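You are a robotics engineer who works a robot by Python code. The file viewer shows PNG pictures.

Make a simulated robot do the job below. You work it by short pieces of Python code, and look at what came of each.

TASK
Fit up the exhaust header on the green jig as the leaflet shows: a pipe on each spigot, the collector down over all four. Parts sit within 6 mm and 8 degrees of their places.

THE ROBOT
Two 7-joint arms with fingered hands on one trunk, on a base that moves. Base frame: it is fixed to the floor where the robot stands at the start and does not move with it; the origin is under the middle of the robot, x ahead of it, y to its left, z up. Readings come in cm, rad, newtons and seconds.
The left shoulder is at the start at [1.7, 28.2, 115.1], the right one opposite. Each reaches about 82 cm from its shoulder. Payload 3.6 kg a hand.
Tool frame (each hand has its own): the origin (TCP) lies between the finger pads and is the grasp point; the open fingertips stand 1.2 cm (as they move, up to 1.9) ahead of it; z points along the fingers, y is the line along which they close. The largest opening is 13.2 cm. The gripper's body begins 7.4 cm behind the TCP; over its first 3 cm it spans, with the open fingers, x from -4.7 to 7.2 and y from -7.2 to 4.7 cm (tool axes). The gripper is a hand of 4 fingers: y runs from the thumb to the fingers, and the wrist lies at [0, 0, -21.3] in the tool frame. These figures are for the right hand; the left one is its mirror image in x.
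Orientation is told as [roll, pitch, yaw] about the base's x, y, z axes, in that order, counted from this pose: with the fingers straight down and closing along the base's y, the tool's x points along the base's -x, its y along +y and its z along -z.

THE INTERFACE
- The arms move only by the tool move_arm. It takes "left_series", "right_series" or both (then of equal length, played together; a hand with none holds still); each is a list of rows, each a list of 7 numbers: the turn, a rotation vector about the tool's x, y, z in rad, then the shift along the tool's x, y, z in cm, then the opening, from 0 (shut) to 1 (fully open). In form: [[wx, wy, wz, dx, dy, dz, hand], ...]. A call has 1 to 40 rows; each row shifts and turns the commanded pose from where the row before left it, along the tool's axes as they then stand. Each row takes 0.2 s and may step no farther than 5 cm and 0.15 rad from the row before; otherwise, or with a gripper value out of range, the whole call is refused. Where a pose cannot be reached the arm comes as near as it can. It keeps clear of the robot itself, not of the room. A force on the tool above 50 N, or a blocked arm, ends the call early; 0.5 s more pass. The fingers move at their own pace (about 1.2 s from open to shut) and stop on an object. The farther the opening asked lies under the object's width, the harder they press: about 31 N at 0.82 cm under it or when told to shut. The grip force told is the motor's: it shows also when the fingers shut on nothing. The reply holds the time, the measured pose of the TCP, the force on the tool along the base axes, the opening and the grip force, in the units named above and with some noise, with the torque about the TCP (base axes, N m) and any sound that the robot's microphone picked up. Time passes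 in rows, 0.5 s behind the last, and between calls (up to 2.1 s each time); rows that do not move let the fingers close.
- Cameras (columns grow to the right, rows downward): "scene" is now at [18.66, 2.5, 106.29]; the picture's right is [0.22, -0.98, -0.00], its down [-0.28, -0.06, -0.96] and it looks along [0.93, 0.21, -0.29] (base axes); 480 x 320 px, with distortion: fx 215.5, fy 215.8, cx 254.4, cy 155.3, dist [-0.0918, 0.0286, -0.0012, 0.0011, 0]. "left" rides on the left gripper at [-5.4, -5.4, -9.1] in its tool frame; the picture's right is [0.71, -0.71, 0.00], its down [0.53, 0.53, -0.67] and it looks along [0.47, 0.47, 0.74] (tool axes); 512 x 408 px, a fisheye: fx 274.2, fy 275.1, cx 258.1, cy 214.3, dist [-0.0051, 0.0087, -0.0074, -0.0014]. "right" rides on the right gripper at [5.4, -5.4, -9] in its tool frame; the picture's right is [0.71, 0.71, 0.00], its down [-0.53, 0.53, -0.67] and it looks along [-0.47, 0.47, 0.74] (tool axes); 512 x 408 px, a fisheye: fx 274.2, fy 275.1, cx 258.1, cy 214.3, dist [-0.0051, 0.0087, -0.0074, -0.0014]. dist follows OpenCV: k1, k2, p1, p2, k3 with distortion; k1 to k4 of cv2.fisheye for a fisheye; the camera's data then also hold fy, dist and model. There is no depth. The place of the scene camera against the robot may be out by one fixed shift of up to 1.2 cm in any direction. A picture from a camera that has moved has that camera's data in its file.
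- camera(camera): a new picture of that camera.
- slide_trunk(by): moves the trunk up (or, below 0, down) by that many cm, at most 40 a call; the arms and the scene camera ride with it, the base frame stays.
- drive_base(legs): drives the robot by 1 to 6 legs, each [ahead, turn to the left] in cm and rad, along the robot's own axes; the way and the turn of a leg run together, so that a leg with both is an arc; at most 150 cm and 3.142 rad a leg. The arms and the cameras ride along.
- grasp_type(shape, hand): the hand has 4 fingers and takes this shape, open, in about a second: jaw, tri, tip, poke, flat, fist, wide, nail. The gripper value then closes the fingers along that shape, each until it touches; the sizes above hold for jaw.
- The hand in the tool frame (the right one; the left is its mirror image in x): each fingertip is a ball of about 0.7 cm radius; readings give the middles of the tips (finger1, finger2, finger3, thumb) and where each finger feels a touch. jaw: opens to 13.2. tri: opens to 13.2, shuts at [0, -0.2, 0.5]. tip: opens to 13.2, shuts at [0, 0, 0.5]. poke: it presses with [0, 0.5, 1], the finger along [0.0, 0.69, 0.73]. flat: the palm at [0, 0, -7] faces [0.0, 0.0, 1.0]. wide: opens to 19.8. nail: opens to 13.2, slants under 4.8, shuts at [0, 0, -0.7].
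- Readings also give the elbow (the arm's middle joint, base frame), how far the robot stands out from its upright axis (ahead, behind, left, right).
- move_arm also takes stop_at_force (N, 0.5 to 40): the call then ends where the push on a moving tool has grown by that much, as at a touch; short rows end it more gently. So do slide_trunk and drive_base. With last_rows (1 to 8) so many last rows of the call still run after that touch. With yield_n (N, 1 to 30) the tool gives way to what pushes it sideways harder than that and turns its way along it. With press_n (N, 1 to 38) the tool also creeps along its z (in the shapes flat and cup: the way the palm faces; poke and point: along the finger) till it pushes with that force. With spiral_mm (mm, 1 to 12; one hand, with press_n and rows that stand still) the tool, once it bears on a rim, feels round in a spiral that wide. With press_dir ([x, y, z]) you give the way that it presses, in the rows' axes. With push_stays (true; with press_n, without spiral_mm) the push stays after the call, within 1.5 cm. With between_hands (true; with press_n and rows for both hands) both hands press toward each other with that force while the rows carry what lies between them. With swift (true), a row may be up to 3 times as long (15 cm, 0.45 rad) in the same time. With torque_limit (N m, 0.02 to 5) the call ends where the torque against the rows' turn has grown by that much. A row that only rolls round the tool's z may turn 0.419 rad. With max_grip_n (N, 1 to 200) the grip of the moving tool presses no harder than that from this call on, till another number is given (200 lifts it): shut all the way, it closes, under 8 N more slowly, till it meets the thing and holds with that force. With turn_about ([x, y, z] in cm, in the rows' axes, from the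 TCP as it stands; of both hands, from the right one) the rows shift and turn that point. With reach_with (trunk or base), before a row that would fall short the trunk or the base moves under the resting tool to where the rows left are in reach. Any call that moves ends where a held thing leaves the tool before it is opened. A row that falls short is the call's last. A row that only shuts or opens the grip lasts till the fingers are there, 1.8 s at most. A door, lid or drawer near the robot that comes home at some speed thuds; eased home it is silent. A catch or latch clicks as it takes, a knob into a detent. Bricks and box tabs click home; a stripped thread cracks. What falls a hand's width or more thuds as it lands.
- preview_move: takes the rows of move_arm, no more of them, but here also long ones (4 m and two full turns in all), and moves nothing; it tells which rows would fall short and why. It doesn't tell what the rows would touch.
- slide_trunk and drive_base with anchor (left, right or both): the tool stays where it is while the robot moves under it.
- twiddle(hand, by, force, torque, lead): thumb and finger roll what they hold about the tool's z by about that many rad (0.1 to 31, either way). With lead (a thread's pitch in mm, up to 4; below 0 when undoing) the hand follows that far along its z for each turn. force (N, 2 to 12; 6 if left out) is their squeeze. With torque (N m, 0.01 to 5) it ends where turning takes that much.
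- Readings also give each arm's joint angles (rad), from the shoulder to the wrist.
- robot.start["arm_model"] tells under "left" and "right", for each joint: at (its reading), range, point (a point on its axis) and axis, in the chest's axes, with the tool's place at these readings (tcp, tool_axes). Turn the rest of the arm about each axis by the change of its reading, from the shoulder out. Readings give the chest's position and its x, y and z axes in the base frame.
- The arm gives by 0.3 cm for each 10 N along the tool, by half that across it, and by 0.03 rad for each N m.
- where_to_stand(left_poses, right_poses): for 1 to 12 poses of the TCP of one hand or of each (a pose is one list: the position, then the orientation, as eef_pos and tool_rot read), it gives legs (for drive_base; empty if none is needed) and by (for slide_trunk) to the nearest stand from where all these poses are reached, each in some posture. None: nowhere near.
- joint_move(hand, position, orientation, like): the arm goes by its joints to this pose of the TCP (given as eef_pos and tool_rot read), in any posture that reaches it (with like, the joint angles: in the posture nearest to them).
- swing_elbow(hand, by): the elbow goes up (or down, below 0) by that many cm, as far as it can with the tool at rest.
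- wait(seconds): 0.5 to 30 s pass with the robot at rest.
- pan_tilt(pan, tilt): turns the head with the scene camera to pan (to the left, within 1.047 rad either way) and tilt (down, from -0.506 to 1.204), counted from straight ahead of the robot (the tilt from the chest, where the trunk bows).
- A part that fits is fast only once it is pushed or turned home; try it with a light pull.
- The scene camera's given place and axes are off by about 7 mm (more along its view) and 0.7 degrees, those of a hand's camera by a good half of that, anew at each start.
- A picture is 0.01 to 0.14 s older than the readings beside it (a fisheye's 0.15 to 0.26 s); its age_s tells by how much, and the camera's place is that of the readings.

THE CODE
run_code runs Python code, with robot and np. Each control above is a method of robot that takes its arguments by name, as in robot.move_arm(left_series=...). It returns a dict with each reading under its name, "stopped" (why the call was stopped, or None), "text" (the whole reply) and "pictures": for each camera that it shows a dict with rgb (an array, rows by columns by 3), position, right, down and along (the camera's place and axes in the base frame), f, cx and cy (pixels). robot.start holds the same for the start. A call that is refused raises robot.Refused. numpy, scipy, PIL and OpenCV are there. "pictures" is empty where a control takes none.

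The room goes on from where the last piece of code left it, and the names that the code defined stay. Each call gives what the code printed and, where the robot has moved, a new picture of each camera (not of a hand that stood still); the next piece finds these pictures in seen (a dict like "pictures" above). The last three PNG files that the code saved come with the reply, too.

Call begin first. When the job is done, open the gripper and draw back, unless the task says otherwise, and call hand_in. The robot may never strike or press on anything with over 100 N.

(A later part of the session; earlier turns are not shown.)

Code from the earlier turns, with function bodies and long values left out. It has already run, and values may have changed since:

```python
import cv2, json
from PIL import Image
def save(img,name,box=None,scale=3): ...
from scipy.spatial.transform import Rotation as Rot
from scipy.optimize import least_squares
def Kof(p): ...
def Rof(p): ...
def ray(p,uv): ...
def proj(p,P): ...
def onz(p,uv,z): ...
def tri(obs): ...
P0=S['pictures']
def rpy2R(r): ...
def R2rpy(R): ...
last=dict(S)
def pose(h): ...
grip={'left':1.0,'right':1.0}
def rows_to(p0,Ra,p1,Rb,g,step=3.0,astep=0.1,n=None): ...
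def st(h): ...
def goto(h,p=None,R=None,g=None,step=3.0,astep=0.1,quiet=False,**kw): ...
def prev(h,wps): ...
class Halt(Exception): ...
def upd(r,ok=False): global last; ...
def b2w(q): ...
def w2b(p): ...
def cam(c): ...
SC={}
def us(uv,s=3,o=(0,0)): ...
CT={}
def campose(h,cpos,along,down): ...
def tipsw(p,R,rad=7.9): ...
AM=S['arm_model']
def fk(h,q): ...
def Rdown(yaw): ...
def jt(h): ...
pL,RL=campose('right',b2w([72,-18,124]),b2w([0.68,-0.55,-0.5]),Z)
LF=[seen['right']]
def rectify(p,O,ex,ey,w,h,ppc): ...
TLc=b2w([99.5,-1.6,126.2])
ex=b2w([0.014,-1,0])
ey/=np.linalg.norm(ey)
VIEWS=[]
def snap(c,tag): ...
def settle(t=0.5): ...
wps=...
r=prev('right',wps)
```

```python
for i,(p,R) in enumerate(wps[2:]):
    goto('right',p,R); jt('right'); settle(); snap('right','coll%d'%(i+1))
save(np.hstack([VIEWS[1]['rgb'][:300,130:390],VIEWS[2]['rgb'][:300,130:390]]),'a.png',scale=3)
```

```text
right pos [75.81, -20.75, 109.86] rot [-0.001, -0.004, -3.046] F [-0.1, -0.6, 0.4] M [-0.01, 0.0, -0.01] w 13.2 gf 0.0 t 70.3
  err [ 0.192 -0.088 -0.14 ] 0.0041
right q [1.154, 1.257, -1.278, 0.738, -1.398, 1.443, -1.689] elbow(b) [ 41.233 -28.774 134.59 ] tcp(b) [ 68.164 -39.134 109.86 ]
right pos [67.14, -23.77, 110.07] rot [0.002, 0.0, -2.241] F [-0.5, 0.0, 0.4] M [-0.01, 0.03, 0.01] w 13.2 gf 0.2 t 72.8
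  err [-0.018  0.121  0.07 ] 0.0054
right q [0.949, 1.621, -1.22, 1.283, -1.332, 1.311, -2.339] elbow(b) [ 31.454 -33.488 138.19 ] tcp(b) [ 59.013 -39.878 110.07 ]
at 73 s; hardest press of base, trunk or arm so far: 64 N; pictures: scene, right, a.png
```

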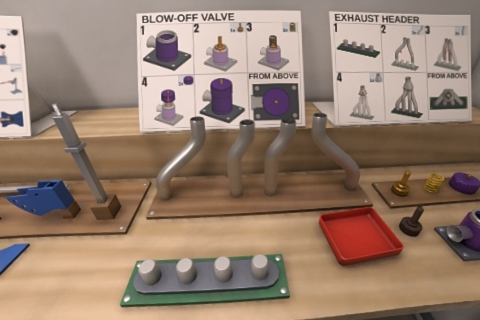

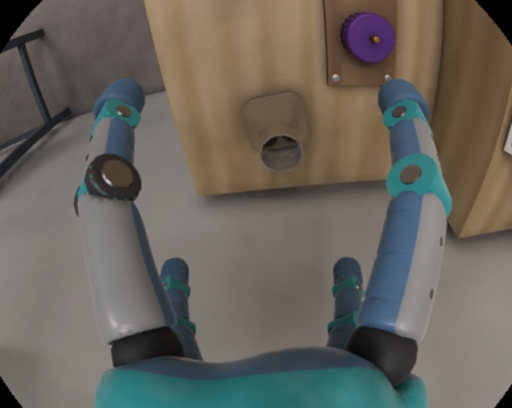

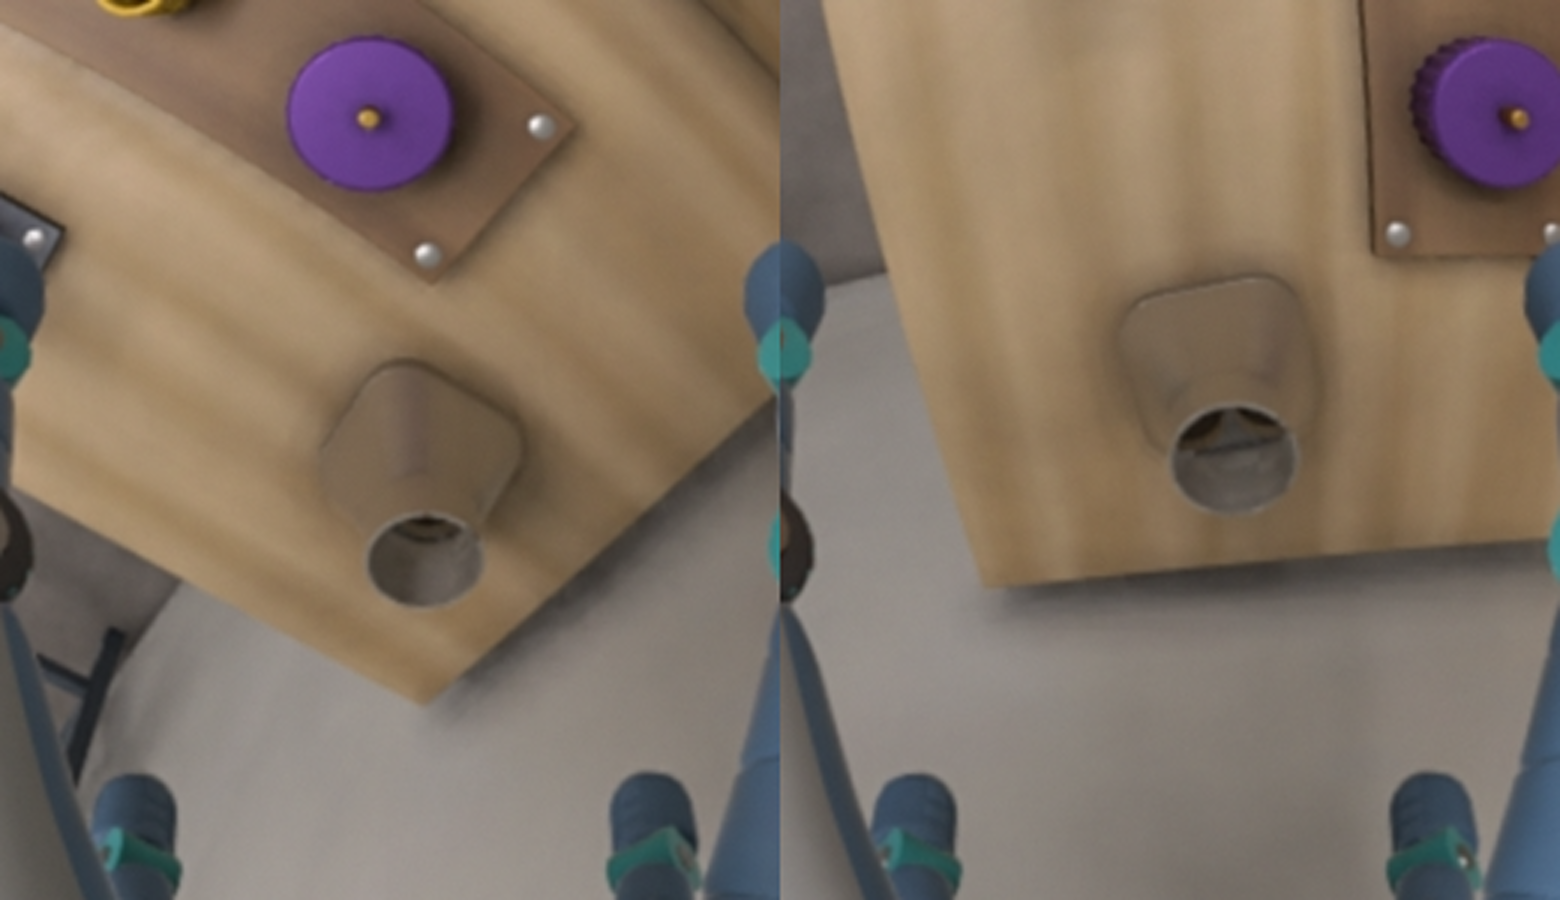

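```python
wps=[(b2w([60,-25,120]),Rdown(-2.2)),(b2w([60,0,122]),Rdown(-1.57))]
r=prev('right',wps)
assert 'short' not in r['text']
for p,R in wps: goto('right',p,R); jt('right')
r=upd(robot.drive_base(legs=[[6,0]],stop_at_force=10)); print(r['text']); print(w2b(last['robot x, y, heading'][:2]+[0]))
```

```text
every row is in reach
right fingertips at the last pose, as now bent (base frame): [[56.4, 22.0, 121.5], [65.2, 16.9, 121.5], [60.0, 8.1, 121.5], [51.1, 13.2, 121.5]]
right pos [64.59, -9.21, 119.92] rot [0.008, -0.001, -1.95] F [0.5, -0.5, -0.2] M [0.0, 0.01, 0.01] w 13.2 gf 0.0 t 75.0
  err [ 0.233 -0.089 -0.08 ] 0.009
right q [1.208, 1.642, -1.14, 1.71, -1.365, 1.548, -2.135] elbow(b) [ 32.297 -32.829 141.45 ] tcp(b) [ 60.203 -25.145 119.92 ]
right pos [57.92, 15.11, 122.02] rot [-0.004, 0.002, -1.313] F [0.5, 0.4, -0.6] M [-0.02, 0.0, -0.02] w 13.2 gf 0.0 t 77.2
  err [-0.155  0.033  0.02 ] 0.0054
right q [1.431, 1.152, -1.093, 1.951, -1.374, 1.681, -2.007] elbow(b) [ 45.239 -24.762 139.44 ] tcp(b) [ 59.858   0.071 122.02 ]
time: 78.9
left_eef_pos: [37.57, 66.3, 137.31]
left_tool_rot: [0.001, 0.001, 0.27]
left_force: [1.4, -0.7, 0.3]
left_moment: [-0.04, 0.0, 0.02]
left_grip_width: 13.17
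left_grasp_force: 0.0
left_shape: jaw
left_fingertips: [[-7.35, -0.04, 0.48], [0.02, 7.38, 0.44], [7.27, -0.01, 0.57], [-0.04, -7.24, 0.49]]
left_joint angles: [-0.056, 2.459, 0.539, 2.004, -0.606, 1.497, -0.906]
left_elbow: [9.78, 75.79, 158.33]
right_eef_pos: [63.74, 16.65, 122.05]
right_tool_rot: [-0.004, 0.004, -1.313]
right_force: [1.4, -0.3, -0.5]
right_moment: [-0.04, 0.02, 0.02]
right_grip_width: 13.2
right_grasp_force: 0.1
right_shape: jaw
right_fingertips: [[7.19, 0.03, 0.51], [0.02, 7.23, 0.53], [-7.23, 0.0, 0.53], [-0.07, -7.3, 0.49]]
right_joint angles: [1.431, 1.154, -1.093, 1.95, -1.374, 1.679, -2.009]
right_elbow: [55.6, -10.87, 139.69]
trunk travel left (down, up): [-61.1, 6.5]
robot x, y, heading: [16.94, 29.51, 0.27]
stands out: [49.7, 25.2, 54.6, 55.4]
chest position: [17.38, 29.45, 133.27]
chest axes: [[0.9639, 0.2663, -0.0027], [-0.2663, 0.9639, 0.0], [0.0026, 0.0008, 1.0]]
head pan, tilt: [-0.098, 0.552]
hardest press of base, trunk or arm so far: 64 N
stops so far: 2
[23.812 24.307  0.   ]
at 79 s; hardest press of base, trunk or arm so far: 64 N; pictures: scene, right, left
```

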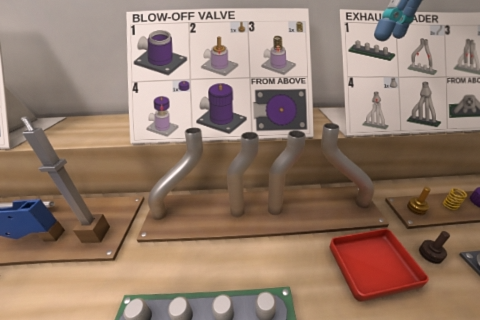

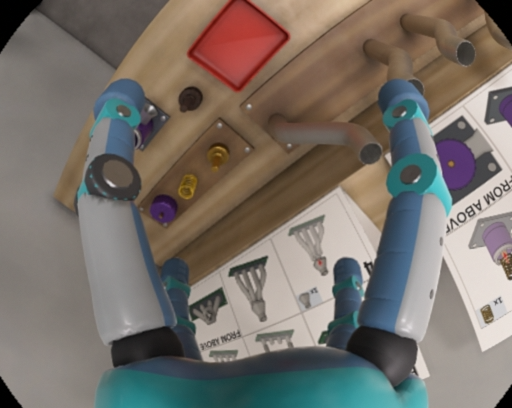

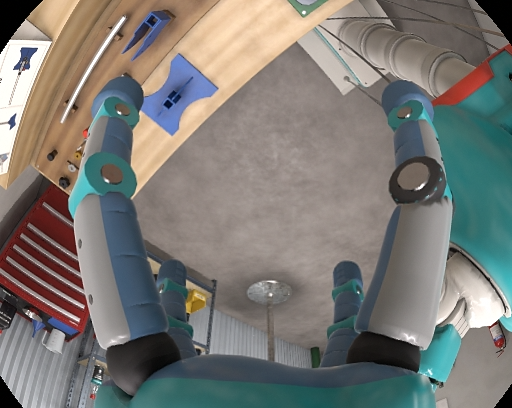

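```python
def tour(h,L,tag,show=True):
    r=prev(h,[(b2w(p),Rdown(y)) for p,y,*_ in L])
    assert 'short' not in r['text']
    out=[]
    for i,(p,y,*f) in enumerate(L):
        goto(h,b2w(p),Rdown(y),quiet=True)
        if not f:
            settle(); out.append(snap(h,tag+str(i))); jt(h)
    if show: sheet(out)
    return out
def sheet(ps,name='a.png',scale=1.0,n=3):
    ims=[np.pad(p['rgb'],((0,408-p['rgb'].shape[0]),(0,512-p['rgb'].shape[1]),(0,0))) for p in ps]
    while len(ims)%n: ims.append(np.zeros_like(ims[0]))
    save(np.vstack([np.hstack(ims[i:i+n]) for i in range(0,len(ims),n)]),name,scale=scale)
upd(robot.pan_tilt(pan=0,tilt=0.8)); snap('scene','s0')
o=tour('right',[([68,8,113],-1.0),([68,22,113],-0.8),([69,28,113],-0.4),([72,27,113],-2.0),([68,26,113],-3.93),([76,0,113],-5.5)],'rA')
```

```text
every row is in reach
right fingertips at the last pose, as now bent (base frame): [[69.7, 12.9, 112.5], [67.2, 22.8, 112.5], [77.1, 25.3, 112.5], [79.7, 15.3, 112.5]]
right q [1.351, 0.862, -1.201, 1.838, -1.592, 1.574, -2.454] elbow(b) [ 56.012 -18.488 134.23 ] tcp(b) [ 67.745   8.004 113.01 ]
right q [1.482, 0.461, -1.239, 1.541, -1.609, 1.587, -2.531] elbow(b) [ 59.738  -5.725 133.98 ] tcp(b) [ 68.157  22.01  113.12 ]
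right q [1.546, 0.264, -1.258, 1.3, -1.606, 1.576, -2.972] elbow(b) [ 59.739   0.846 134.21 ] tcp(b) [ 68.975  28.182 112.84 ]
right q [1.548, 0.274, -1.255, 1.203, -1.609, 1.573, -1.475] elbow(b) [ 59.258   0.465 134.49 ] tcp(b) [ 71.89   26.795 113.   ]
right q [1.515, 0.335, -1.223, 1.415, -1.618, 1.606, 0.592] elbow(b) [ 59.526  -1.847 133.49 ] tcp(b) [ 68.034  26.071 112.92 ]
right q [1.319, 0.92, -1.152, 1.513, -1.59, 1.6, 1.656] elbow(b) [ 54.986 -20.009 133.74 ] tcp(b) [ 75.85   -0.092 113.11 ]
at 100 s; hardest press of base, trunk or arm so far: 64 N; pictures: scene, right, a.png
```

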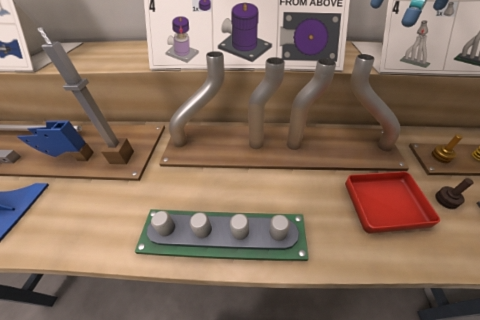

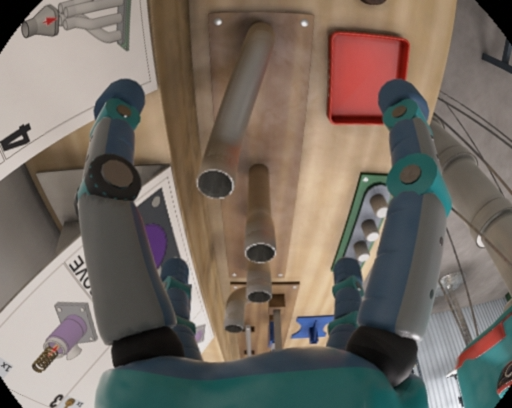

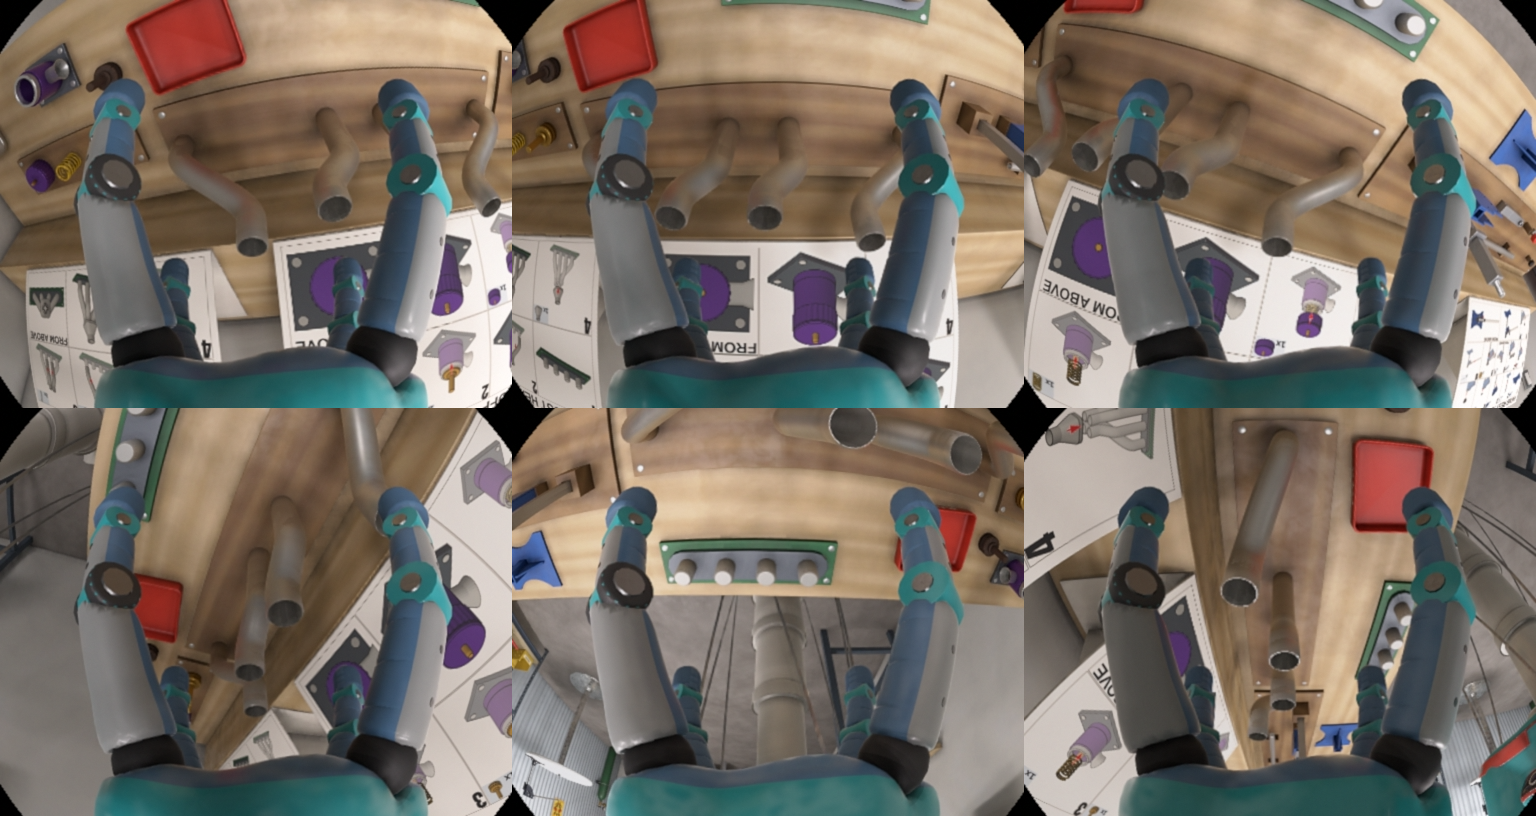

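```python
o=tour('right',[([60,8,114],-5.5,0),([58,16,103],-5.5),([61,27,101],-4.4),([61,32,101],-3.5),([58,36,103],-2.36),([55,29,103],-0.9),([58,10,116],-1.5,0),([56,-8,120],-2.0,0)],'rB')
```

```text
every row is in reach
right fingertips at the last pose, as now bent (base frame): [[57.6, 13.4, 119.5], [63.4, 5.1, 119.6], [55.1, -0.7, 119.5], [49.1, 7.6, 119.5]]
right q [1.204, 0.613, -1.318, 2.014, -1.854, 1.532, 2.426] elbow(b) [ 57.487 -12.724 126.34 ] tcp(b) [ 58.258  15.953 103.09 ]
right q [1.349, 0.265, -1.415, 1.576, -1.794, 1.433, 1.276] elbow(b) [ 58.567  -1.443 127.18 ] tcp(b) [ 61.142  26.982 101.15 ]
right q [1.422, 0.113, -1.461, 1.398, -1.738, 1.381, 0.37] elbow(b) [ 58.077   3.716 128.18 ] tcp(b) [ 60.746  32.065 100.72 ]
right q [1.522, 0.01, -1.468, 1.351, -1.665, 1.377, -0.696] elbow(b) [ 57.489   7.856 130.31 ] tcp(b) [ 58.035  36.147 102.91 ]
right q [1.532, 0.234, -1.548, 1.737, -1.674, 1.312, -1.986] elbow(b) [ 59.105   1.744 132.3  ] tcp(b) [ 55.102  28.87  103.19 ]
at 120 s; hardest press of base, trunk or arm so far: 64 N; pictures: scene, right, a.png
```

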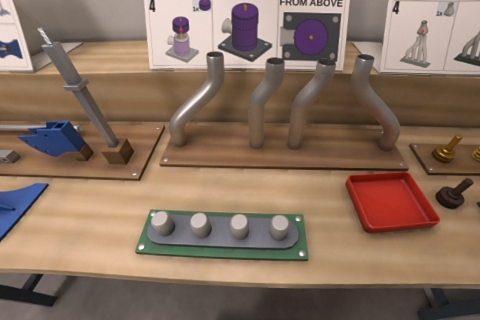

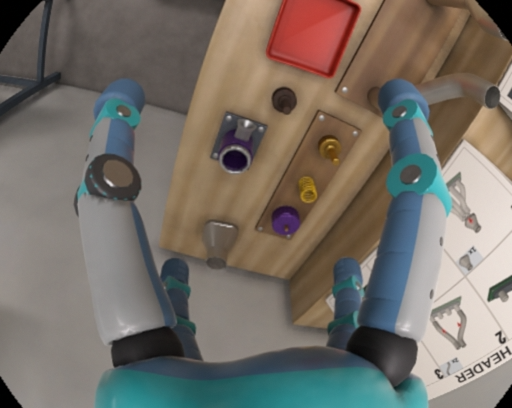

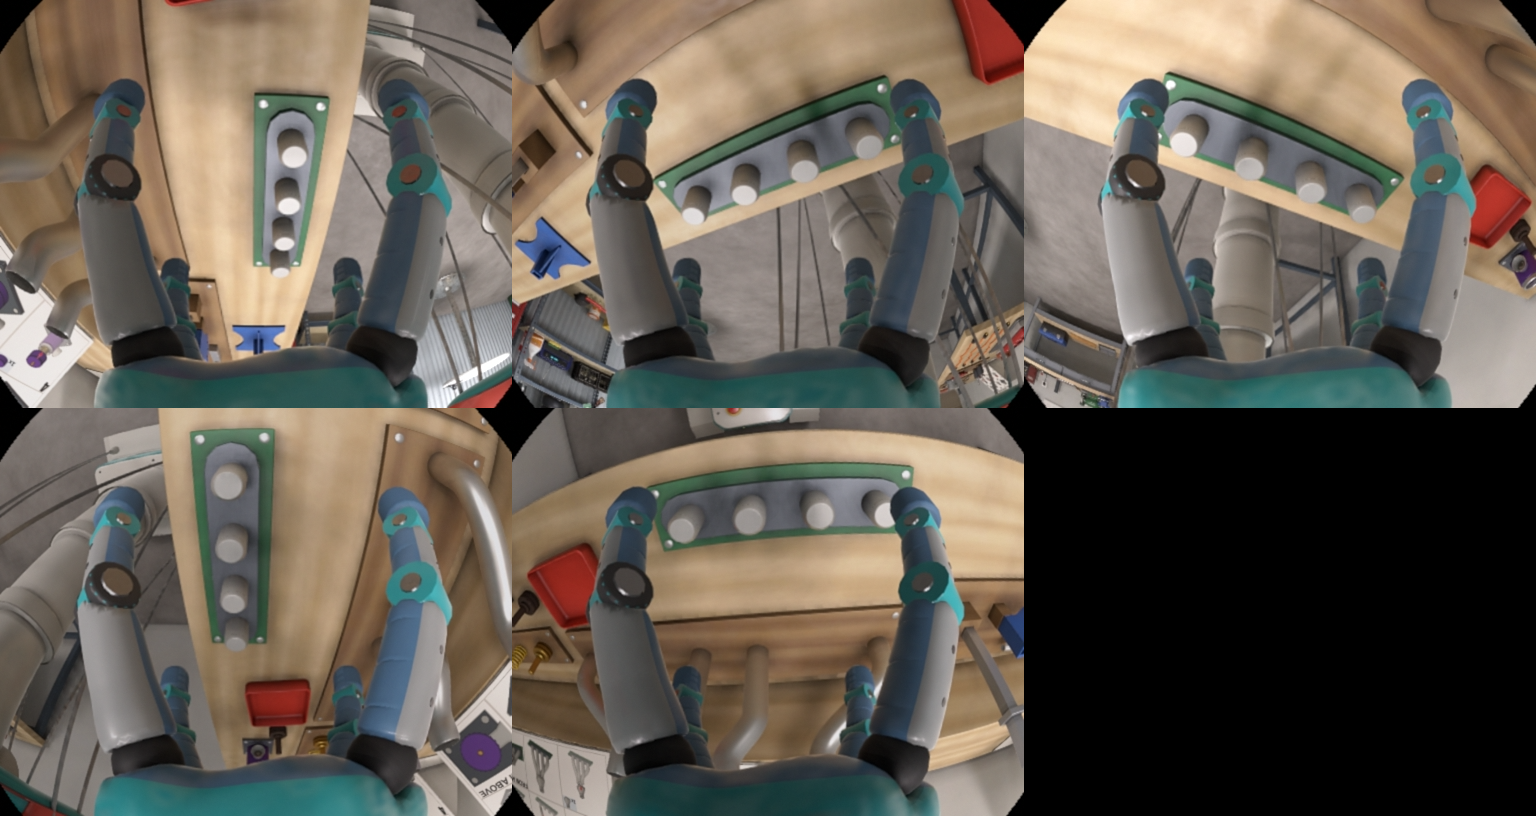

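```python
o=tour('left',[([60,42,124],0.5,0),([68,28,113],0.785),([70,28,113],-1.3),([74,37,114],2.36),([68,34,114],3.5),([60,36,112],3.0,0),([55,30,103],3.6),([58,38,103],2.36),([61,30,101],0.785),([58,22,103],-0.785),([58,34,114],0.5,0)],'lA')
```

```text
Traceback (most recent call last):
  File "code24", line 2, in <module>
    o=tour('left',[([60,42,124],0.5,0),([68,28,113],0.785),([70,28,113],-1.3),([74,37,114],2.36),([68,34,114],3.5),([60,36,112],3.0,0),([55,30,103],3.6),([58,38,103],2.36),([61,30,101],0.785),([58,22,103],-0.785),([58,34,114],0.5,0)],'lA')
  File "code22", line 3, in tour
    r=prev(h,[(b2w(p),Rdown(y)) for p,y,*_ in L])
  File "code4", line 40, in prev
    r=robot.preview_move(**{h+'_series':rows}); print(r['text']); return r
Refused: the rows must be a list of 1 to 40 entries
at 120 s; hardest press of base, trunk or arm so far: 64 N; pictures: none, as the robot has not moved
```

```python
def prev(h,wps,quiet=False):
    p0,Ra=pose(h); rows=[]
    for p,R in wps:
        rows+=rows_to(p0,Ra,p,R,grip[h],step=20,astep=0.8); p0,Ra=np.array(p,float),R
    r=robot.preview_move(**{h+'_series':rows})
    if not quiet or 'short' in r['text']: print(r['text'].split('\n')[0])
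    return r
o=tour('left',[([60,42,124],0.5,0),([70,28,113],-1.2),([68,28,113],0.785),([74,37,114],2.36),([68,34,114],3.5),([60,36,112],3.0,0)],'lA',show=False)
o+=tour('left',[([55,30,103],3.6),([58,38,103],2.36),([61,30,101],0.785),([58,22,103],-0.785),([58,34,114],0.5,0)],'lB',show=False)
sheet(o,n=4,scale=0.85)
```

```text
left hand would fall short: row 1, 2, 3, 4, 5, 6, 7, 8, 9, 10, 11, 12 (row 1: joint 1, 2 at its end (1 is at the shoulder); short by 5.6 cm and 0.14 rad; another posture of the arm reaches the last pose; with reach_with the robot looks for a place from which the rows are in reach)
Traceback (most recent call last):
  File "code25", line 9, in <module>
    o=tour('left',[([60,42,124],0.5,0),([70,28,113],-1.2),([68,28,113],0.785),([74,37,114],2.36),([68,34,114],3.5),([60,36,112],3.0,0)],'lA',show=False)
  File "code22", line 4, in tour
    assert 'short' not in r['text']
           ^^^^^^^^^^^^^^^^^^^^^^^^
AssertionError
at 120 s; hardest press of base, trunk or arm so far: 64 N; pictures: scene
```

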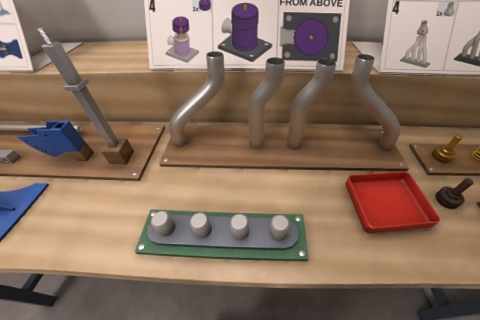

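```python
jt('left')
upd(robot.swing_elbow(hand='left',by=-8)); jt('left')
upd(robot.swing_elbow(hand='left',by=-6)); jt('left')
LA=[([60,42,124],0.5,0),([70,28,113],-1.2),([68,28,113],0.785),([74,37,114],2.36),([68,34,114],3.5),([60,36,112],3.0,0)]
r=prev('left',[(b2w(p),Rdown(y)) for p,y,*_ in LA])
```

```text
left q [-0.054, 2.461, 0.543, 1.991, -0.6, 1.508, -0.909] elbow(b) [ 28.591  70.653 158.   ] tcp(b) [ 52.971  54.963 137.26 ]
left q [-0.923, 2.257, 1.607, 1.963, -0.874, 1.799, -0.593] elbow(b) [ 35.106  76.131 150.24 ] tcp(b) [ 52.954  54.978 137.28 ]
left q [-1.171, 2.271, 1.885, 1.972, -0.929, 1.862, -0.539] elbow(b) [ 36.738  76.565 148.55 ] tcp(b) [ 52.927  54.954 137.27 ]
left hand would fall short: row 1, 2, 3, 4, 5, 6, 7, 8, 9, 10, 11, 12 (row 1: joint 1, 2 at its end (1 is at the shoulder); short by 5.7 cm and 0.14 rad; another posture of the arm reaches the last pose; with reach_with the robot looks for a place from which the rows are in reach)
at 123 s; hardest press of base, trunk or arm so far: 64 N; pictures: scene
```

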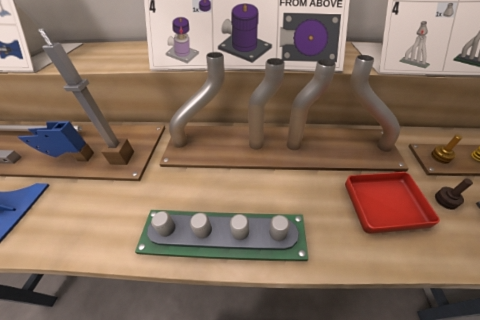

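```python
def ik(h,p,R,q0,w=0.3):
    lo,hi=np.array(AM[h]['range']).T
    def f(q):
        a,b,_=fk(h,q); return np.r_[a-p,30*Rot.from_matrix(b.T@R).as_rotvec(),w*(q-q0)]
    s=least_squares(f,np.clip(q0,lo+.01,hi-.01),bounds=(lo,hi)); return s.x,np.linalg.norm(s.fun[:6])
pt=b2w([55,55,132]); Rt=Rdown(0.3)
q1,e=ik('left',pt,Rt,np.array([1.6,1.1,-1.1,1.95,-1.2,1.7,-0.3])); print(q1,e)
q0=np.array(last['left_joint angles'])
for s in np.linspace(0,1,9):
    a,b,pts=fk('left',q0+(q1-q0)*s); print(round(s,2),w2b(a),w2b(pts[3]),w2b(pts[5]))
```

```text
[ 1.634  1.527 -1.021  2.176 -1.025  1.782 -0.183] 0.002336743475863379
0.0 [ 52.746  54.865 137.3  ] [ 36.48   76.646 148.674] [ 52.742  54.84  158.59 ]
0.12 [ 52.186  58.545 138.043] [ 32.681  77.419 150.063] [ 50.977  56.94  159.238]
0.25 [ 51.488  61.987 138.128] [ 29.42   78.656 149.489] [ 49.489  60.21  159.25 ]
0.38 [ 51.116  64.353 137.251] [ 27.565  80.088 147.471] [ 48.663  63.533 158.384]
0.5 [ 51.477  65.05  135.656] [ 27.62   81.349 144.864] [ 48.938  65.799 156.781]
0.62 [ 52.541  63.891 133.951] [ 29.589  82.051 142.668] [ 50.382  66.127 155.013]
0.75 [ 53.822  61.226 132.682] [ 32.944  81.882 141.789] [ 52.461  64.138 153.728]
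0.88 [ 54.735  57.896 132.053] [ 36.743  80.687 142.796] [ 54.256  60.122 153.22 ]
1.0 [ 55.002  54.999 132.   ] [ 39.859  78.508 145.773] [ 54.994  54.998 153.29 ]
at 123 s; hardest press of base, trunk or arm so far: 64 N; pictures: none, as the robot has not moved
```

```python
upd(robot.joint_move(hand='left',position=[float(x) for x in pt],orientation=[float(x) for x in R2rpy(Rt)],like=[float(x) for x in q1])); jt('left')
o=tour('left',LA,'lA',show=False)
o+=tour('left',[([55,30,103],3.6),([58,38,103],2.36),([61,30,101],0.785),([58,22,103],-0.785),([58,34,114],0.5,0)],'lB',show=False)
sheet(o,n=4,scale=0.85)
```

```text
left q [1.67, 1.536, -1.056, 2.175, -1.014, 1.775, -0.188] elbow(b) [ 39.949  78.428 146.01 ] tcp(b) [ 55.094  55.104 131.96 ]
every row is in reach
left q [1.546, 0.468, -1.309, 1.452, -1.545, 1.531, -1.504] elbow(b) [ 58.953  54.567 135.63 ] tcp(b) [ 70.335  27.85  113.14 ]
left q [1.555, 0.496, -1.344, 1.552, -1.524, 1.506, 0.559] elbow(b) [ 58.538  55.398 136.57 ] tcp(b) [ 67.963  28.145 112.87 ]
left q [1.532, 0.681, -1.354, 1.473, -1.494, 1.494, 1.866] elbow(b) [ 57.235  61.243 137.34 ] tcp(b) [ 74.048  37.021 114.04 ]
left q [2.1, 0.597, -2.094, 1.691, -0.932, 0.929, 3.014] elbow(b) [ 54.395  54.004 151.28 ] tcp(b) [ 67.914  34.047 114.07 ]
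left hand would fall short: row 1, 2 (row 1: the arm would meet the robot's body; short by 4.1 cm and 0.209 rad; another posture of the arm reaches the last pose; with reach_with the robot looks for a place from which the rows are in reach)
Traceback (most recent call last):
  File "code28", line 4, in <module>
    o+=tour('left',[([55,30,103],3.6),([58,38,103],2.36),([61,30,101],0.785),([58,22,103],-0.785),([58,34,114],0.5,0)],'lB',show=False)
       ~~~~^^^^^^^^^^^^^^^^^^^^^^^^^^^^^^^^^^^^^^^^^^^^^^^^^^^^^^^^^^^^^^^^^^^^^^^^^^^^^^^^^^^^^^^^^^^^^^^^^^^^^^^^^^^^^^^^^^^^^^^^^^^^
  File "code22", line 4, in tour
    assert 'short' not in r['text']
           ^^^^^^^^^^^^^^^^^^^^^^^^
AssertionError
at 150 s; hardest press of base, trunk or arm so far: 64 N; pictures: scene, left
```

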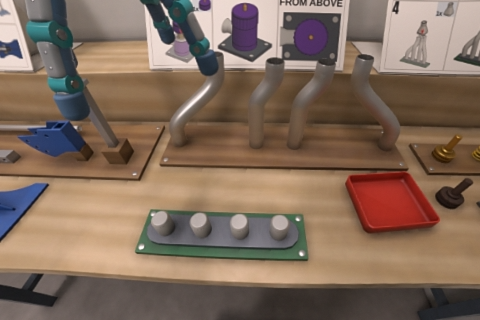

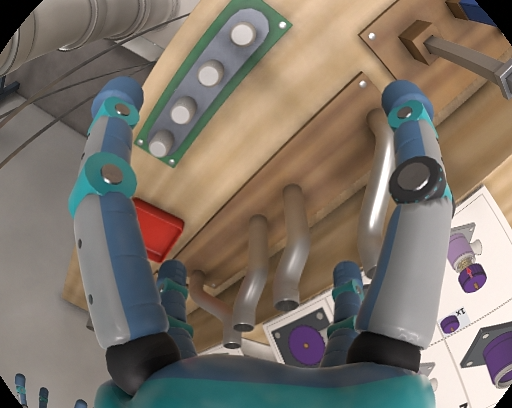

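```python
settle(); o.append(snap('left','lA5'))
o+=tour('left',[([58,38,103],2.36),([61,30,101],0.785),([59,24,103],-0.785),([58,34,114],0.5,0),([56,50,118],1.5,0)],'lB',show=False)
sheet(o,n=4,scale=0.85)
```

```text
every row is in reach
left q [1.948, 0.616, -2.199, 2.094, -1.506, 0.667, 2.429] elbow(b) [ 55.902  56.227 147.14 ] tcp(b) [ 57.982  38.093 103.16 ]
left q [1.822, 0.415, -2.019, 1.805, -1.421, 0.819, 0.81] elbow(b) [ 58.171  50.917 141.79 ] tcp(b) [ 60.89   29.992 100.98 ]
left q [1.794, 0.321, -1.843, 1.745, -1.428, 0.976, -0.693] elbow(b) [ 58.152  48.297 140.28 ] tcp(b) [ 58.865  24.102 103.09 ]
at 167 s; hardest press of base, trunk or arm so far: 64 N; pictures: scene, left, a.png
```

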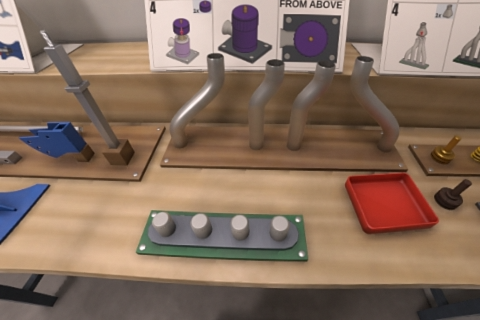

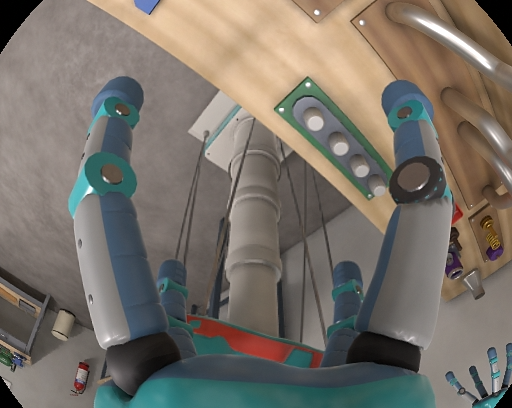

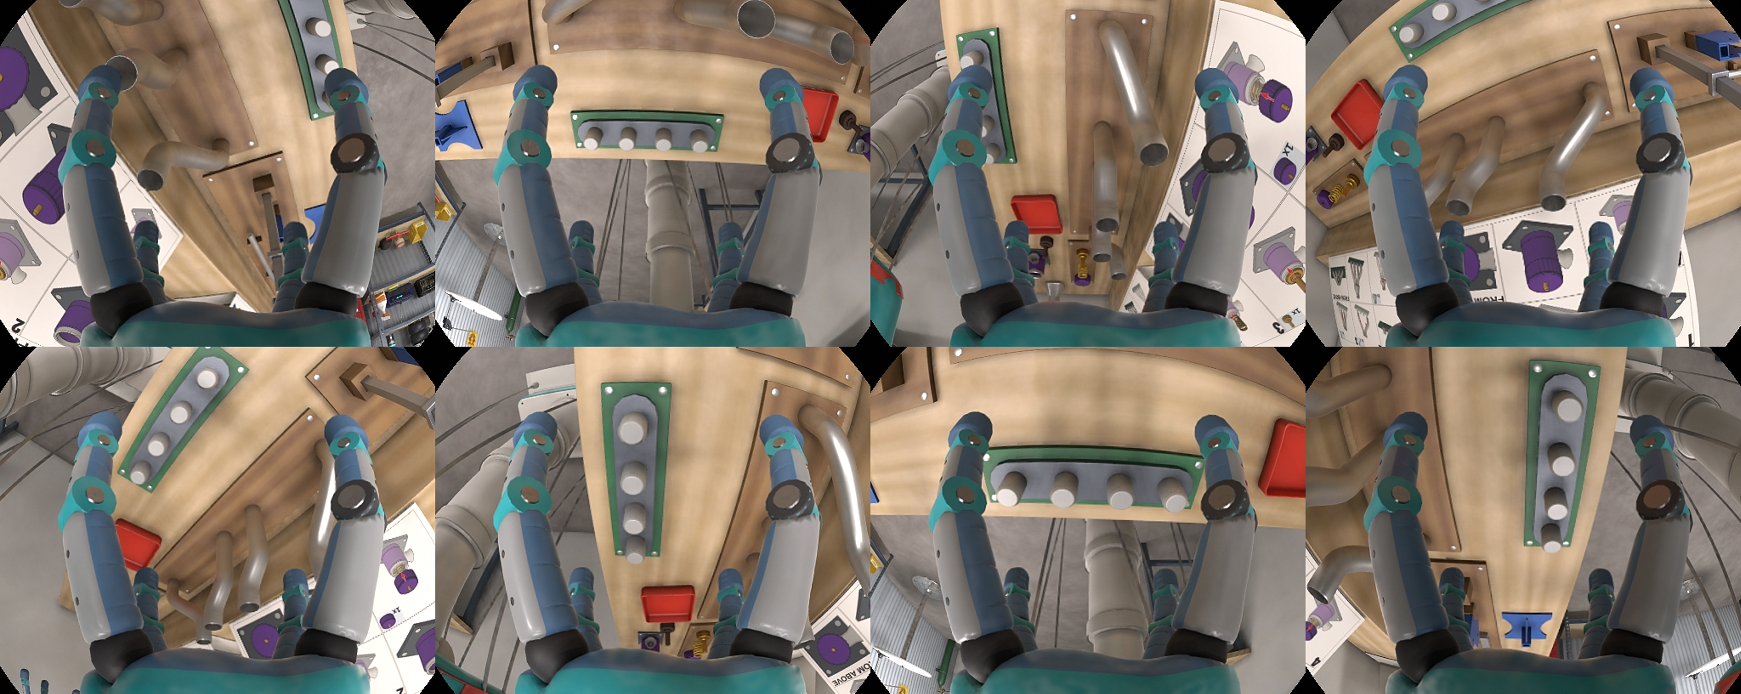

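```python
for c in ['right','left']:
    A=np.array([np.r_[p['Rt'].T@(p['position']-p['tcp']),Rot.from_matrix(CT[c][1].T@p['Rt'].T@Rof(p)).as_rotvec()*100] for p in VIEWS if p['cam']==c])
    print(c,A.mean(0),A.std(0))
for k,p in SC.items(): p['cam']='scene'; p['tag']=k
P0['scene']['cam']='scene'; P0['scene']['tag']='start'
s0=[p for p in VIEWS if p['tag']=='s0'][0]
u2=SC['up2']
scr={'jFL':onz(u2,us((378,891)),86.9),'jFR':onz(u2,us((851,868)),86.9),'jBR':onz(u2,us((835,771)),86.9),'jBL':onz(u2,us((415,793)),86.9),
'rFL':onz(u2,us((455,635)),86.7),'rFR':onz(u2,us((1101,601)),86.7),'hBR':onz(u2,us((433,550)),86.7),'hFR':onz(u2,us((363,680)),86.7),'vBL':onz(u2,us((1133,551)),86.7),'vFL':onz(u2,us((1178,605)),86.7)}
rA5=[p for p in VIEWS if p['tag']=='rA5'][0]; lA3=[p for p in VIEWS if p['tag']=='lA3'][0]
scr['rBR']=onz(rA5,(218,22),86.7); scr['rBL']=onz(lA3,((1143-870)/.85,16/.85),86.7)
scr['vFR']=onz(VIEWS[1],us((427,254),3,(130,0)),86.7); scr['vBR']=onz(VIEWS[1],us((541,126),3,(130,0)),86.7)
for k,v in scr.items(): print(k,w2b(v))
ALL=VIEWS+[SC[k] for k in ['lo_jig','lo','up0','up1','up2']]
def patches(ALL,pts,name,r=12,s=4):
    rowsI=[]
    for p in ALL:
        row=[]
        for k,X in pts.items():
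            uv=proj(p,X); 
            M=np.array([[s,0,(r-uv[0])*s],[0,s,(r-uv[1])*s]]); im=cv2.warpAffine(p['rgb'],M,(2*r*s,2*r*s),flags=cv2.INTER_CUBIC)
            cv2.drawMarker(im,(r*s,r*s),(255,0,0),cv2.MARKER_CROSS,8,1); row.append(im)
        rowsI.append(np.vstack(row))
    Image.fromarray(np.hstack(rowsI)).save(name)
patches(ALL,scr,'a.png',r=12,s=2.5 and 2)
```

```text
right [ 5.387 -5.412 -9.143 -0.041 -0.332 -0.131] [0.102 0.119 0.094 0.168 0.125 0.147]
left [-5.419 -5.367 -9.125 -0.182  0.003 -0.115] [0.059 0.08  0.091 0.078 0.129 0.086]
jFL [52.882 41.785 86.9  ]
jFR [52.509 17.299 86.9  ]
jBR [58.2  17.17 86.9 ]
jBL [58.348 41.769 86.9  ]
rFL [71.211 43.375 86.7  ]
rFR [70.682 -6.406 86.7  ]
hBR [81.615 48.578 86.7  ]
hFR [67.208 48.624 86.7  ]
vBL [ 76.361 -12.571  86.7  ]
vFL [ 69.554 -12.426  86.7  ]
rBR [80.663 -6.619 86.7  ]
rBL [81.825 44.155 86.7  ]
vFR [ 68.391 -40.818  86.7  ]
vBR [ 75.243 -40.983  86.7  ]
at 167 s; hardest press of base, trunk or arm so far: 64 N; pictures: a.png
```

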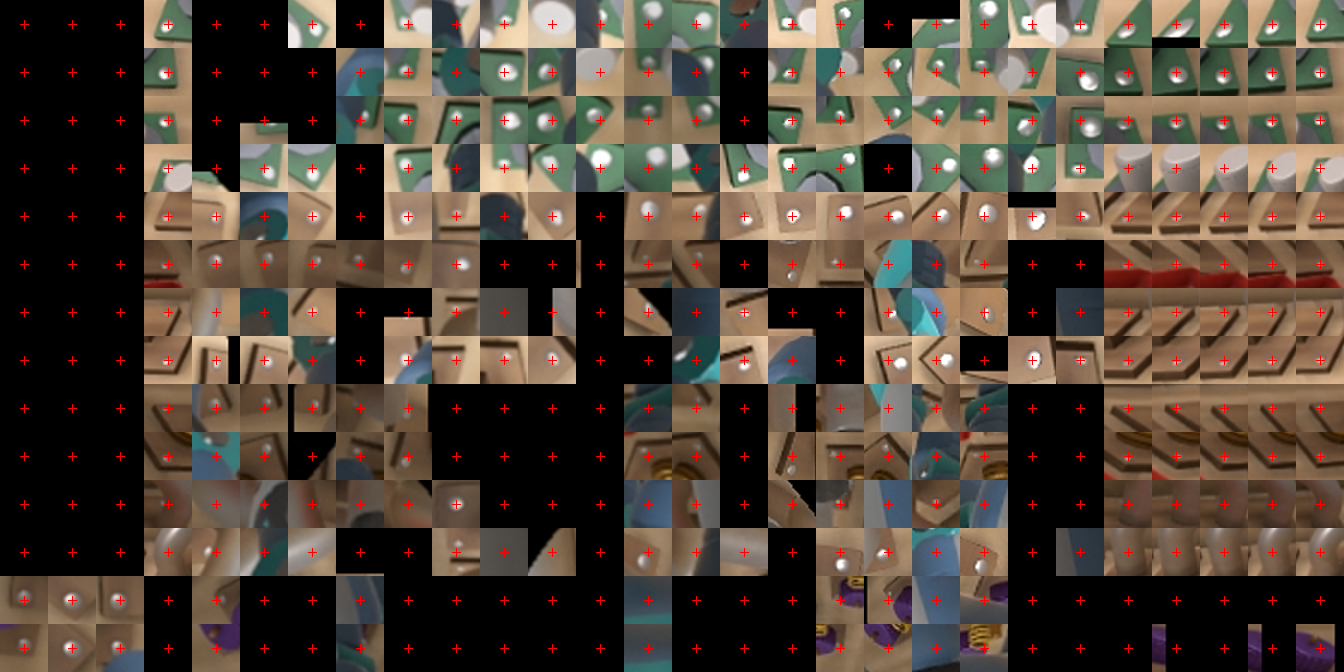

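```python
for i in range(5):
    r=robot.camera(camera='left'); p=r['pictures']['left']
    if i==0: print(r.keys())
    w=upd(robot.wait(seconds=0.5)); tp,Rt=pose('left')
    g=p['rgb'][70:130,280:340,0].astype(np.float32)
    if i==0: g0=g
    print(w['time'],p['position'],p['along'],tp,last['left_tool_rot'],Rt.T@(p['position']-tp),np.round(cv2.phaseCorrelate(g0,g)[0],2),last['chest position'])
```

```text
dict_keys(['stopped', 'text', 'taken', 'pictures'])
167.1 [ 45.75  68.71 126.99] [-0.382 -0.55  -0.743] [ 41.59  62.32 117.87] [-0.002, -0.001, 1.745] [-5.581 -5.223 -9.104] [0. 0.] [17.25, 29.39, 133.21]
167.6 [ 45.99  68.79 127.06] [-0.383 -0.548 -0.744] [ 41.59  62.31 117.87] [-0.002, -0.001, 1.745] [-5.628 -5.475 -9.173] [0.57 0.94] [17.25, 29.4, 133.21]
168.1 [ 46.    68.78 127.05] [-0.383 -0.547 -0.744] [ 41.49  62.45 117.97] [0.0, 0.0, 1.75] [-5.425 -5.566 -9.08 ] [0.63 0.85] [17.25, 29.4, 133.21]
168.6 [ 45.88  68.65 127.04] [-0.38  -0.551 -0.743] [ 41.5   62.45 117.97] [0.0, 0.0, 1.75] [-5.32  -5.415 -9.07 ] [0.52 0.82] [17.25, 29.4, 133.21]
169.1 [ 45.88  68.66 127.03] [-0.38  -0.551 -0.743] [ 41.5   62.45 117.97] [0.0, 0.0, 1.75] [-5.33  -5.417 -9.06 ] [0.56 0.72] [17.25, 29.4, 133.21]
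at 169 s; hardest press of base, trunk or arm so far: 64 N; pictures: scene
```

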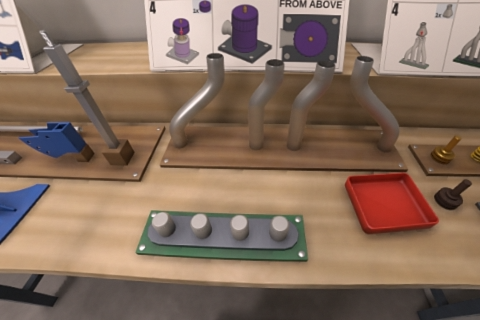

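```python
import time
t0=time.time()
for i in range(12):
    r=robot.camera(camera='left'); p=r['pictures']['left']
    g=p['rgb'][70:130,280:340,0].astype(np.float32)
    win=cv2.createHanningWindow((60,60),cv2.CV_32F)
    if i==0: g0=g.copy()
    wm=np.eye(2,3,dtype=np.float32); _,wm=cv2.findTransformECC(g0,g,wm,cv2.MOTION_TRANSLATION)
    tp,Rt=pose('left')
    print(last['time'],p['position'],proj(p,scr['jBL']),tp,last['left_tool_rot'],wm[:,2],last['left_joint angles'])
    w=upd(robot.wait(seconds=0.6))
print(time.time()-t0)
```

```text
169.1 [ 45.88  68.66 127.03] [310.167  88.403] [ 41.5   62.45 117.97] [0.0, 0.0, 1.75] [0. 0.] [2.215, 1.276, -2.169, 2.344, -1.234, 1.023, 1.096]
169.7 [ 45.88  68.66 127.03] [310.18   88.424] [ 41.5   62.45 117.97] [0.0, 0.0, 1.75] [-0.016  0.   ] [2.215, 1.276, -2.169, 2.344, -1.234, 1.023, 1.096]
170.3 [ 45.88  68.66 127.03] [310.198  88.426] [ 41.5   62.45 117.97] [0.0, 0.0, 1.75] [ 0.019 -0.03 ] [2.215, 1.276, -2.169, 2.344, -1.234, 1.023, 1.096]
170.9 [ 45.88  68.66 127.03] [310.198  88.426] [ 41.5   62.45 117.97] [0.0, 0.0, 1.75] [0.006 0.003] [2.215, 1.276, -2.169, 2.344, -1.234, 1.023, 1.096]
171.5 [ 45.88  68.66 127.03] [310.198  88.426] [ 41.5   62.45 117.97] [0.0, 0.0, 1.75] [ 0.019 -0.006] [2.215, 1.276, -2.169, 2.344, -1.234, 1.023, 1.096]
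172.1 [ 45.88  68.66 127.03] [310.198  88.416] [ 41.5   62.45 117.97] [0.0, 0.0, 1.75] [0.024 0.005] [2.215, 1.276, -2.169, 2.344, -1.234, 1.023, 1.096]
172.7 [ 45.88  68.66 127.03] [310.198  88.426] [ 41.5   62.45 117.97] [0.0, 0.0, 1.75] [0.023 0.006] [2.215, 1.276, -2.169, 2.344, -1.234, 1.023, 1.096]
173.3 [ 45.88  68.66 127.03] [310.198  88.426] [ 41.5   62.45 117.97] [0.0, 0.0, 1.75] [-0.006  0.   ] [2.215, 1.276, -2.169, 2.344, -1.234, 1.023, 1.096]
173.9 [ 45.88  68.66 127.03] [310.207  88.422] [ 41.5   62.45 117.97] [0.0, 0.0, 1.75] [0.017 0.005] [2.215, 1.276, -2.169, 2.344, -1.234, 1.023, 1.096]
174.5 [ 45.88  68.66 127.03] [310.198  88.416] [ 41.49  62.45 117.97] [0.0, 0.0, 1.75] [ 0.023 -0.003] [2.215, 1.276, -2.169, 2.344, -1.234, 1.023, 1.096]
175.1 [ 45.88  68.66 127.03] [310.197  88.405] [ 41.49  62.45 117.97] [0.0, 0.0, 1.75] [ 0.02  -0.007] [2.215, 1.276, -2.169, 2.344, -1.234, 1.023, 1.096]
175.7 [ 45.88  68.66 127.03] [310.197  88.425] [ 41.5   62.45 117.97] [0.0, 0.0, 1.75] [ 0.025 -0.004] [2.215, 1.276, -2.169, 2.344, -1.234, 1.023, 1.096]
28.36266326904297
at 176 s; hardest press of base, trunk or arm so far: 64 N; pictures: scene
```

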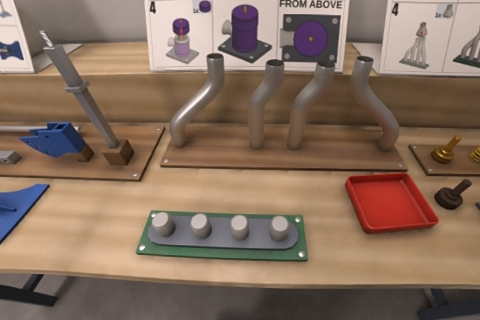

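```python
def settle(t=1.5): upd(robot.wait(seconds=t))
from scipy.ndimage import gaussian_filter, map_coordinates
def handmask(p):
    return None
def detect(p,X,rad=0.42,search=6):
    uv=proj(p,X); H,W=p['rgb'].shape[:2]
    c=(X-p['position'])@Rof(p)
    if c[2]<0.45*np.linalg.norm(c): return None
    if not(8<uv[0]<W-8 and 8<uv[1]<H-8): return None
    J=np.stack([proj(p,X+np.array([.1,0,0]))-uv,proj(p,X+np.array([0,.1,0]))-uv],1)/0.1
    # top-down patch
    n=41; s=0.075; g=(np.arange(n)-n//2)*s
    ppc=np.sqrt(abs(np.linalg.det(J)))
    best=None
    img=p['rgb'].astype(np.float32)
    f=img[...,2]+0.0
    f=np.log(img[...,2]+8)-0.5*np.log(0.5*(img[...,0]+img[...,1])+8)
    ang=np.linspace(0,2*np.pi,24,endpoint=False); cs=np.c_[np.cos(ang),np.sin(ang)]
    inn=np.vstack([cs*rad*0.65,cs[::2]*rad*0.3])@J.T; out=(cs*max(rad*1.55,rad+1.3/ppc))@J.T
    dd=np.arange(-search,search+.01,0.5); D=np.stack(np.meshgrid(dd,dd),-1).reshape(-1,2)
    def sc(D):
        a=uv+D[:,None]+inn; b=uv+D[:,None]+out
        ai=map_coordinates(f,[a[...,1],a[...,0]],order=1); bo=map_coordinates(f,[b[...,1],b[...,0]],order=1)
        return ai.mean(1)-bo.mean(1)-1.0*bo.std(1)
    v=sc(D); i=v.argmax()
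    if v[i]<0.05: return None
    c0=uv+D[i]
    # centroid with soft threshold
    dd=np.arange(-8,8.01,0.25); G=np.stack(np.meshgrid(dd,dd),-1).reshape(-1,2)
    q=np.linalg.norm(G@np.linalg.inv(J).T,axis=1); Ro=max(rad*1.55,rad+1.3/ppc)
    for it in range(3):
        val=map_coordinates(f,[c0[1]+G[:,1],c0[0]+G[:,0]],order=1)
        bg=np.median(val[(q>Ro*0.9)&(q<Ro*1.1)]); fg=np.median(val[q<rad*0.6])
        w=np.clip(((val-bg)/(fg-bg+1e-6)-0.3)/0.4,0,1)*(q<Ro)
        c0=c0+(G*w[:,None]).sum(0)/max(w.sum(),1e-6)
    return c0,v[i]
def corr(p,m,d=None):
    q=dict(p); R=Rof(p); pos=p['position']+R@m[:3]; R=R@Rot.from_rotvec(m[3:]).as_matrix()
    if d is not None: pos=pos+d[:3]; R=Rot.from_rotvec(d[3:]).as_matrix()@R
    q['position']=pos; q['right'],q['down'],q['along']=R.T; return q
names=list(scr); Xs=np.array([scr[k] for k in names]); MC={c:np.zeros(6) for c in ['scene','left','right']}; DV=np.zeros((len(ALL),6))
def getobs(search):
    obs=[]
    for i,p in enumerate(ALL):
        q=corr(p,MC[p['cam']],DV[i])
        for j,X in enumerate(Xs):
            r=detect(q,X,search=search)
            if r is not None: obs.append((i,j,r[0],r[1]))
    return obs
from scipy.sparse import lil_matrix
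def BA(obs,fs=1.0):
    global Xs,DV
    cams=['scene','left','right']; nP=len(Xs); nV=len(ALL)
    byv={}
    for o in obs: byv.setdefault(o[0],[]).append(o)
    def un(x): return x[:3*nP].reshape(-1,3),x[3*nP:3*nP+18].reshape(3,6),x[3*nP+18:].reshape(-1,6)
    def f(x):
        X,M,D=un(x); res=[]
        for i,L in byv.items():
            q=corr(ALL[i],M[cams.index(ALL[i]['cam'])],D[i])
            e=(np.atleast_2d(proj(q,X[[o[1] for o in L]]))-np.array([o[2] for o in L]))/0.35
            n=np.linalg.norm(e,axis=1,keepdims=True)+1e-9; e=e*np.sqrt(np.log1p((n/(2*fs))**2))*(2*fs)/n
            res.append(e.ravel())
        res.append((M/np.array([[.8]*3+[.012]*3,[.4]*3+[.008]*3,[.4]*3+[.008]*3])).ravel())
        res.append((D/np.array([.07]*3+[.0015]*3)).ravel()); res.append((X-Xs).ravel()/5)
        return np.concatenate(res)
    x0=np.r_[Xs.ravel(),np.array([MC[c] for c in cams]).ravel(),DV.ravel()]
    s=least_squares(f,x0,x_scale='jac',max_nfev=25)
    X,M,D=un(s.x); Xs=X.copy(); DV=D.copy()
    for c,m in zip(cams,M): MC[c]=m.copy()
    e=np.array([np.linalg.norm(proj(corr(ALL[i],MC[ALL[i]['cam']],DV[i]),Xs[j])-uv) for i,j,uv,_ in obs])
    cov=np.linalg.inv(s.jac.T@s.jac); sd=np.sqrt(np.diag(cov))
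    print(len(obs),'median',np.median(e),'n>1',(e>1).sum()); return e,sd
t0=time.time()
obs=getobs(6); e,sd=BA(obs,3); print(time.time()-t0)
obs=getobs(2.5); e,sd=BA(obs,1); obs=[o for o,x in zip(obs,e) if x<1.2]; e,sd=BA(obs,1)
for c in MC: print(c,MC[c][:3],MC[c][3:]*57.3)
print(sd[3*len(Xs):3*len(Xs)+18].reshape(3,6))
for j,k in enumerate(names): print(k,w2b(Xs[j]),sum(o[1]==j for o in obs),sd[3*j:3*j+3])
print(DV.std(0))
```

```text
186 median 0.18786017113252146 n>1 10
42.95175099372864
185 median 0.15275377306517365 n>1 9
177 median 0.14264404480323767 n>1 2
scene [-0.207 -0.161 -0.558] [-0.552  0.343  0.343]
left [-0.185 -0.23  -0.239] [-0.191  0.173 -0.506]
right [-0.05  -0.138 -0.424] [-0.396 -0.135  0.032]
[[0.067 0.171 0.106 0.002 0.001 0.001]
 [0.056 0.127 0.136 0.001 0.001 0.001]
 [0.047 0.124 0.134 0.001 0.001 0.001]]
jFL [52.71  42.551 86.184] 15 [0.041 0.037 0.184]
jFR [52.181 17.415 86.207] 16 [0.03  0.037 0.181]
jBR [57.983 17.292 86.225] 21 [0.025 0.032 0.181]
jBL [58.491 42.442 86.205] 14 [0.036 0.036 0.184]
rFL [71.284 43.853 86.226] 20 [0.035 0.042 0.183]
rFR [70.268 -6.645 86.324] 17 [0.051 0.06  0.184]
hBR [81.936 49.039 86.239] 11 [0.061 0.072 0.191]
hFR [67.389 49.328 86.212] 16 [0.04  0.056 0.185]
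vBL [ 75.92  -12.914  86.379] 12 [0.081 0.084 0.193]
vFL [ 68.941 -12.871  86.282] 15 [0.065 0.083 0.188]
rBR [80.8   -6.764 86.32 ] 5 [0.075 0.07  0.195]
rBL [81.838 43.645 86.262] 6 [0.056 0.053 0.191]
vFR [ 68.317 -40.737  86.442] 6 [0.063 0.079 0.207]
vBR [ 75.286 -40.933  86.426] 3 [0.087 0.085 0.256]
[0.043 0.035 0.028 0.    0.001 0.001]
at 176 s; hardest press of base, trunk or arm so far: 64 N; pictures: none, as the robot has not moved
```

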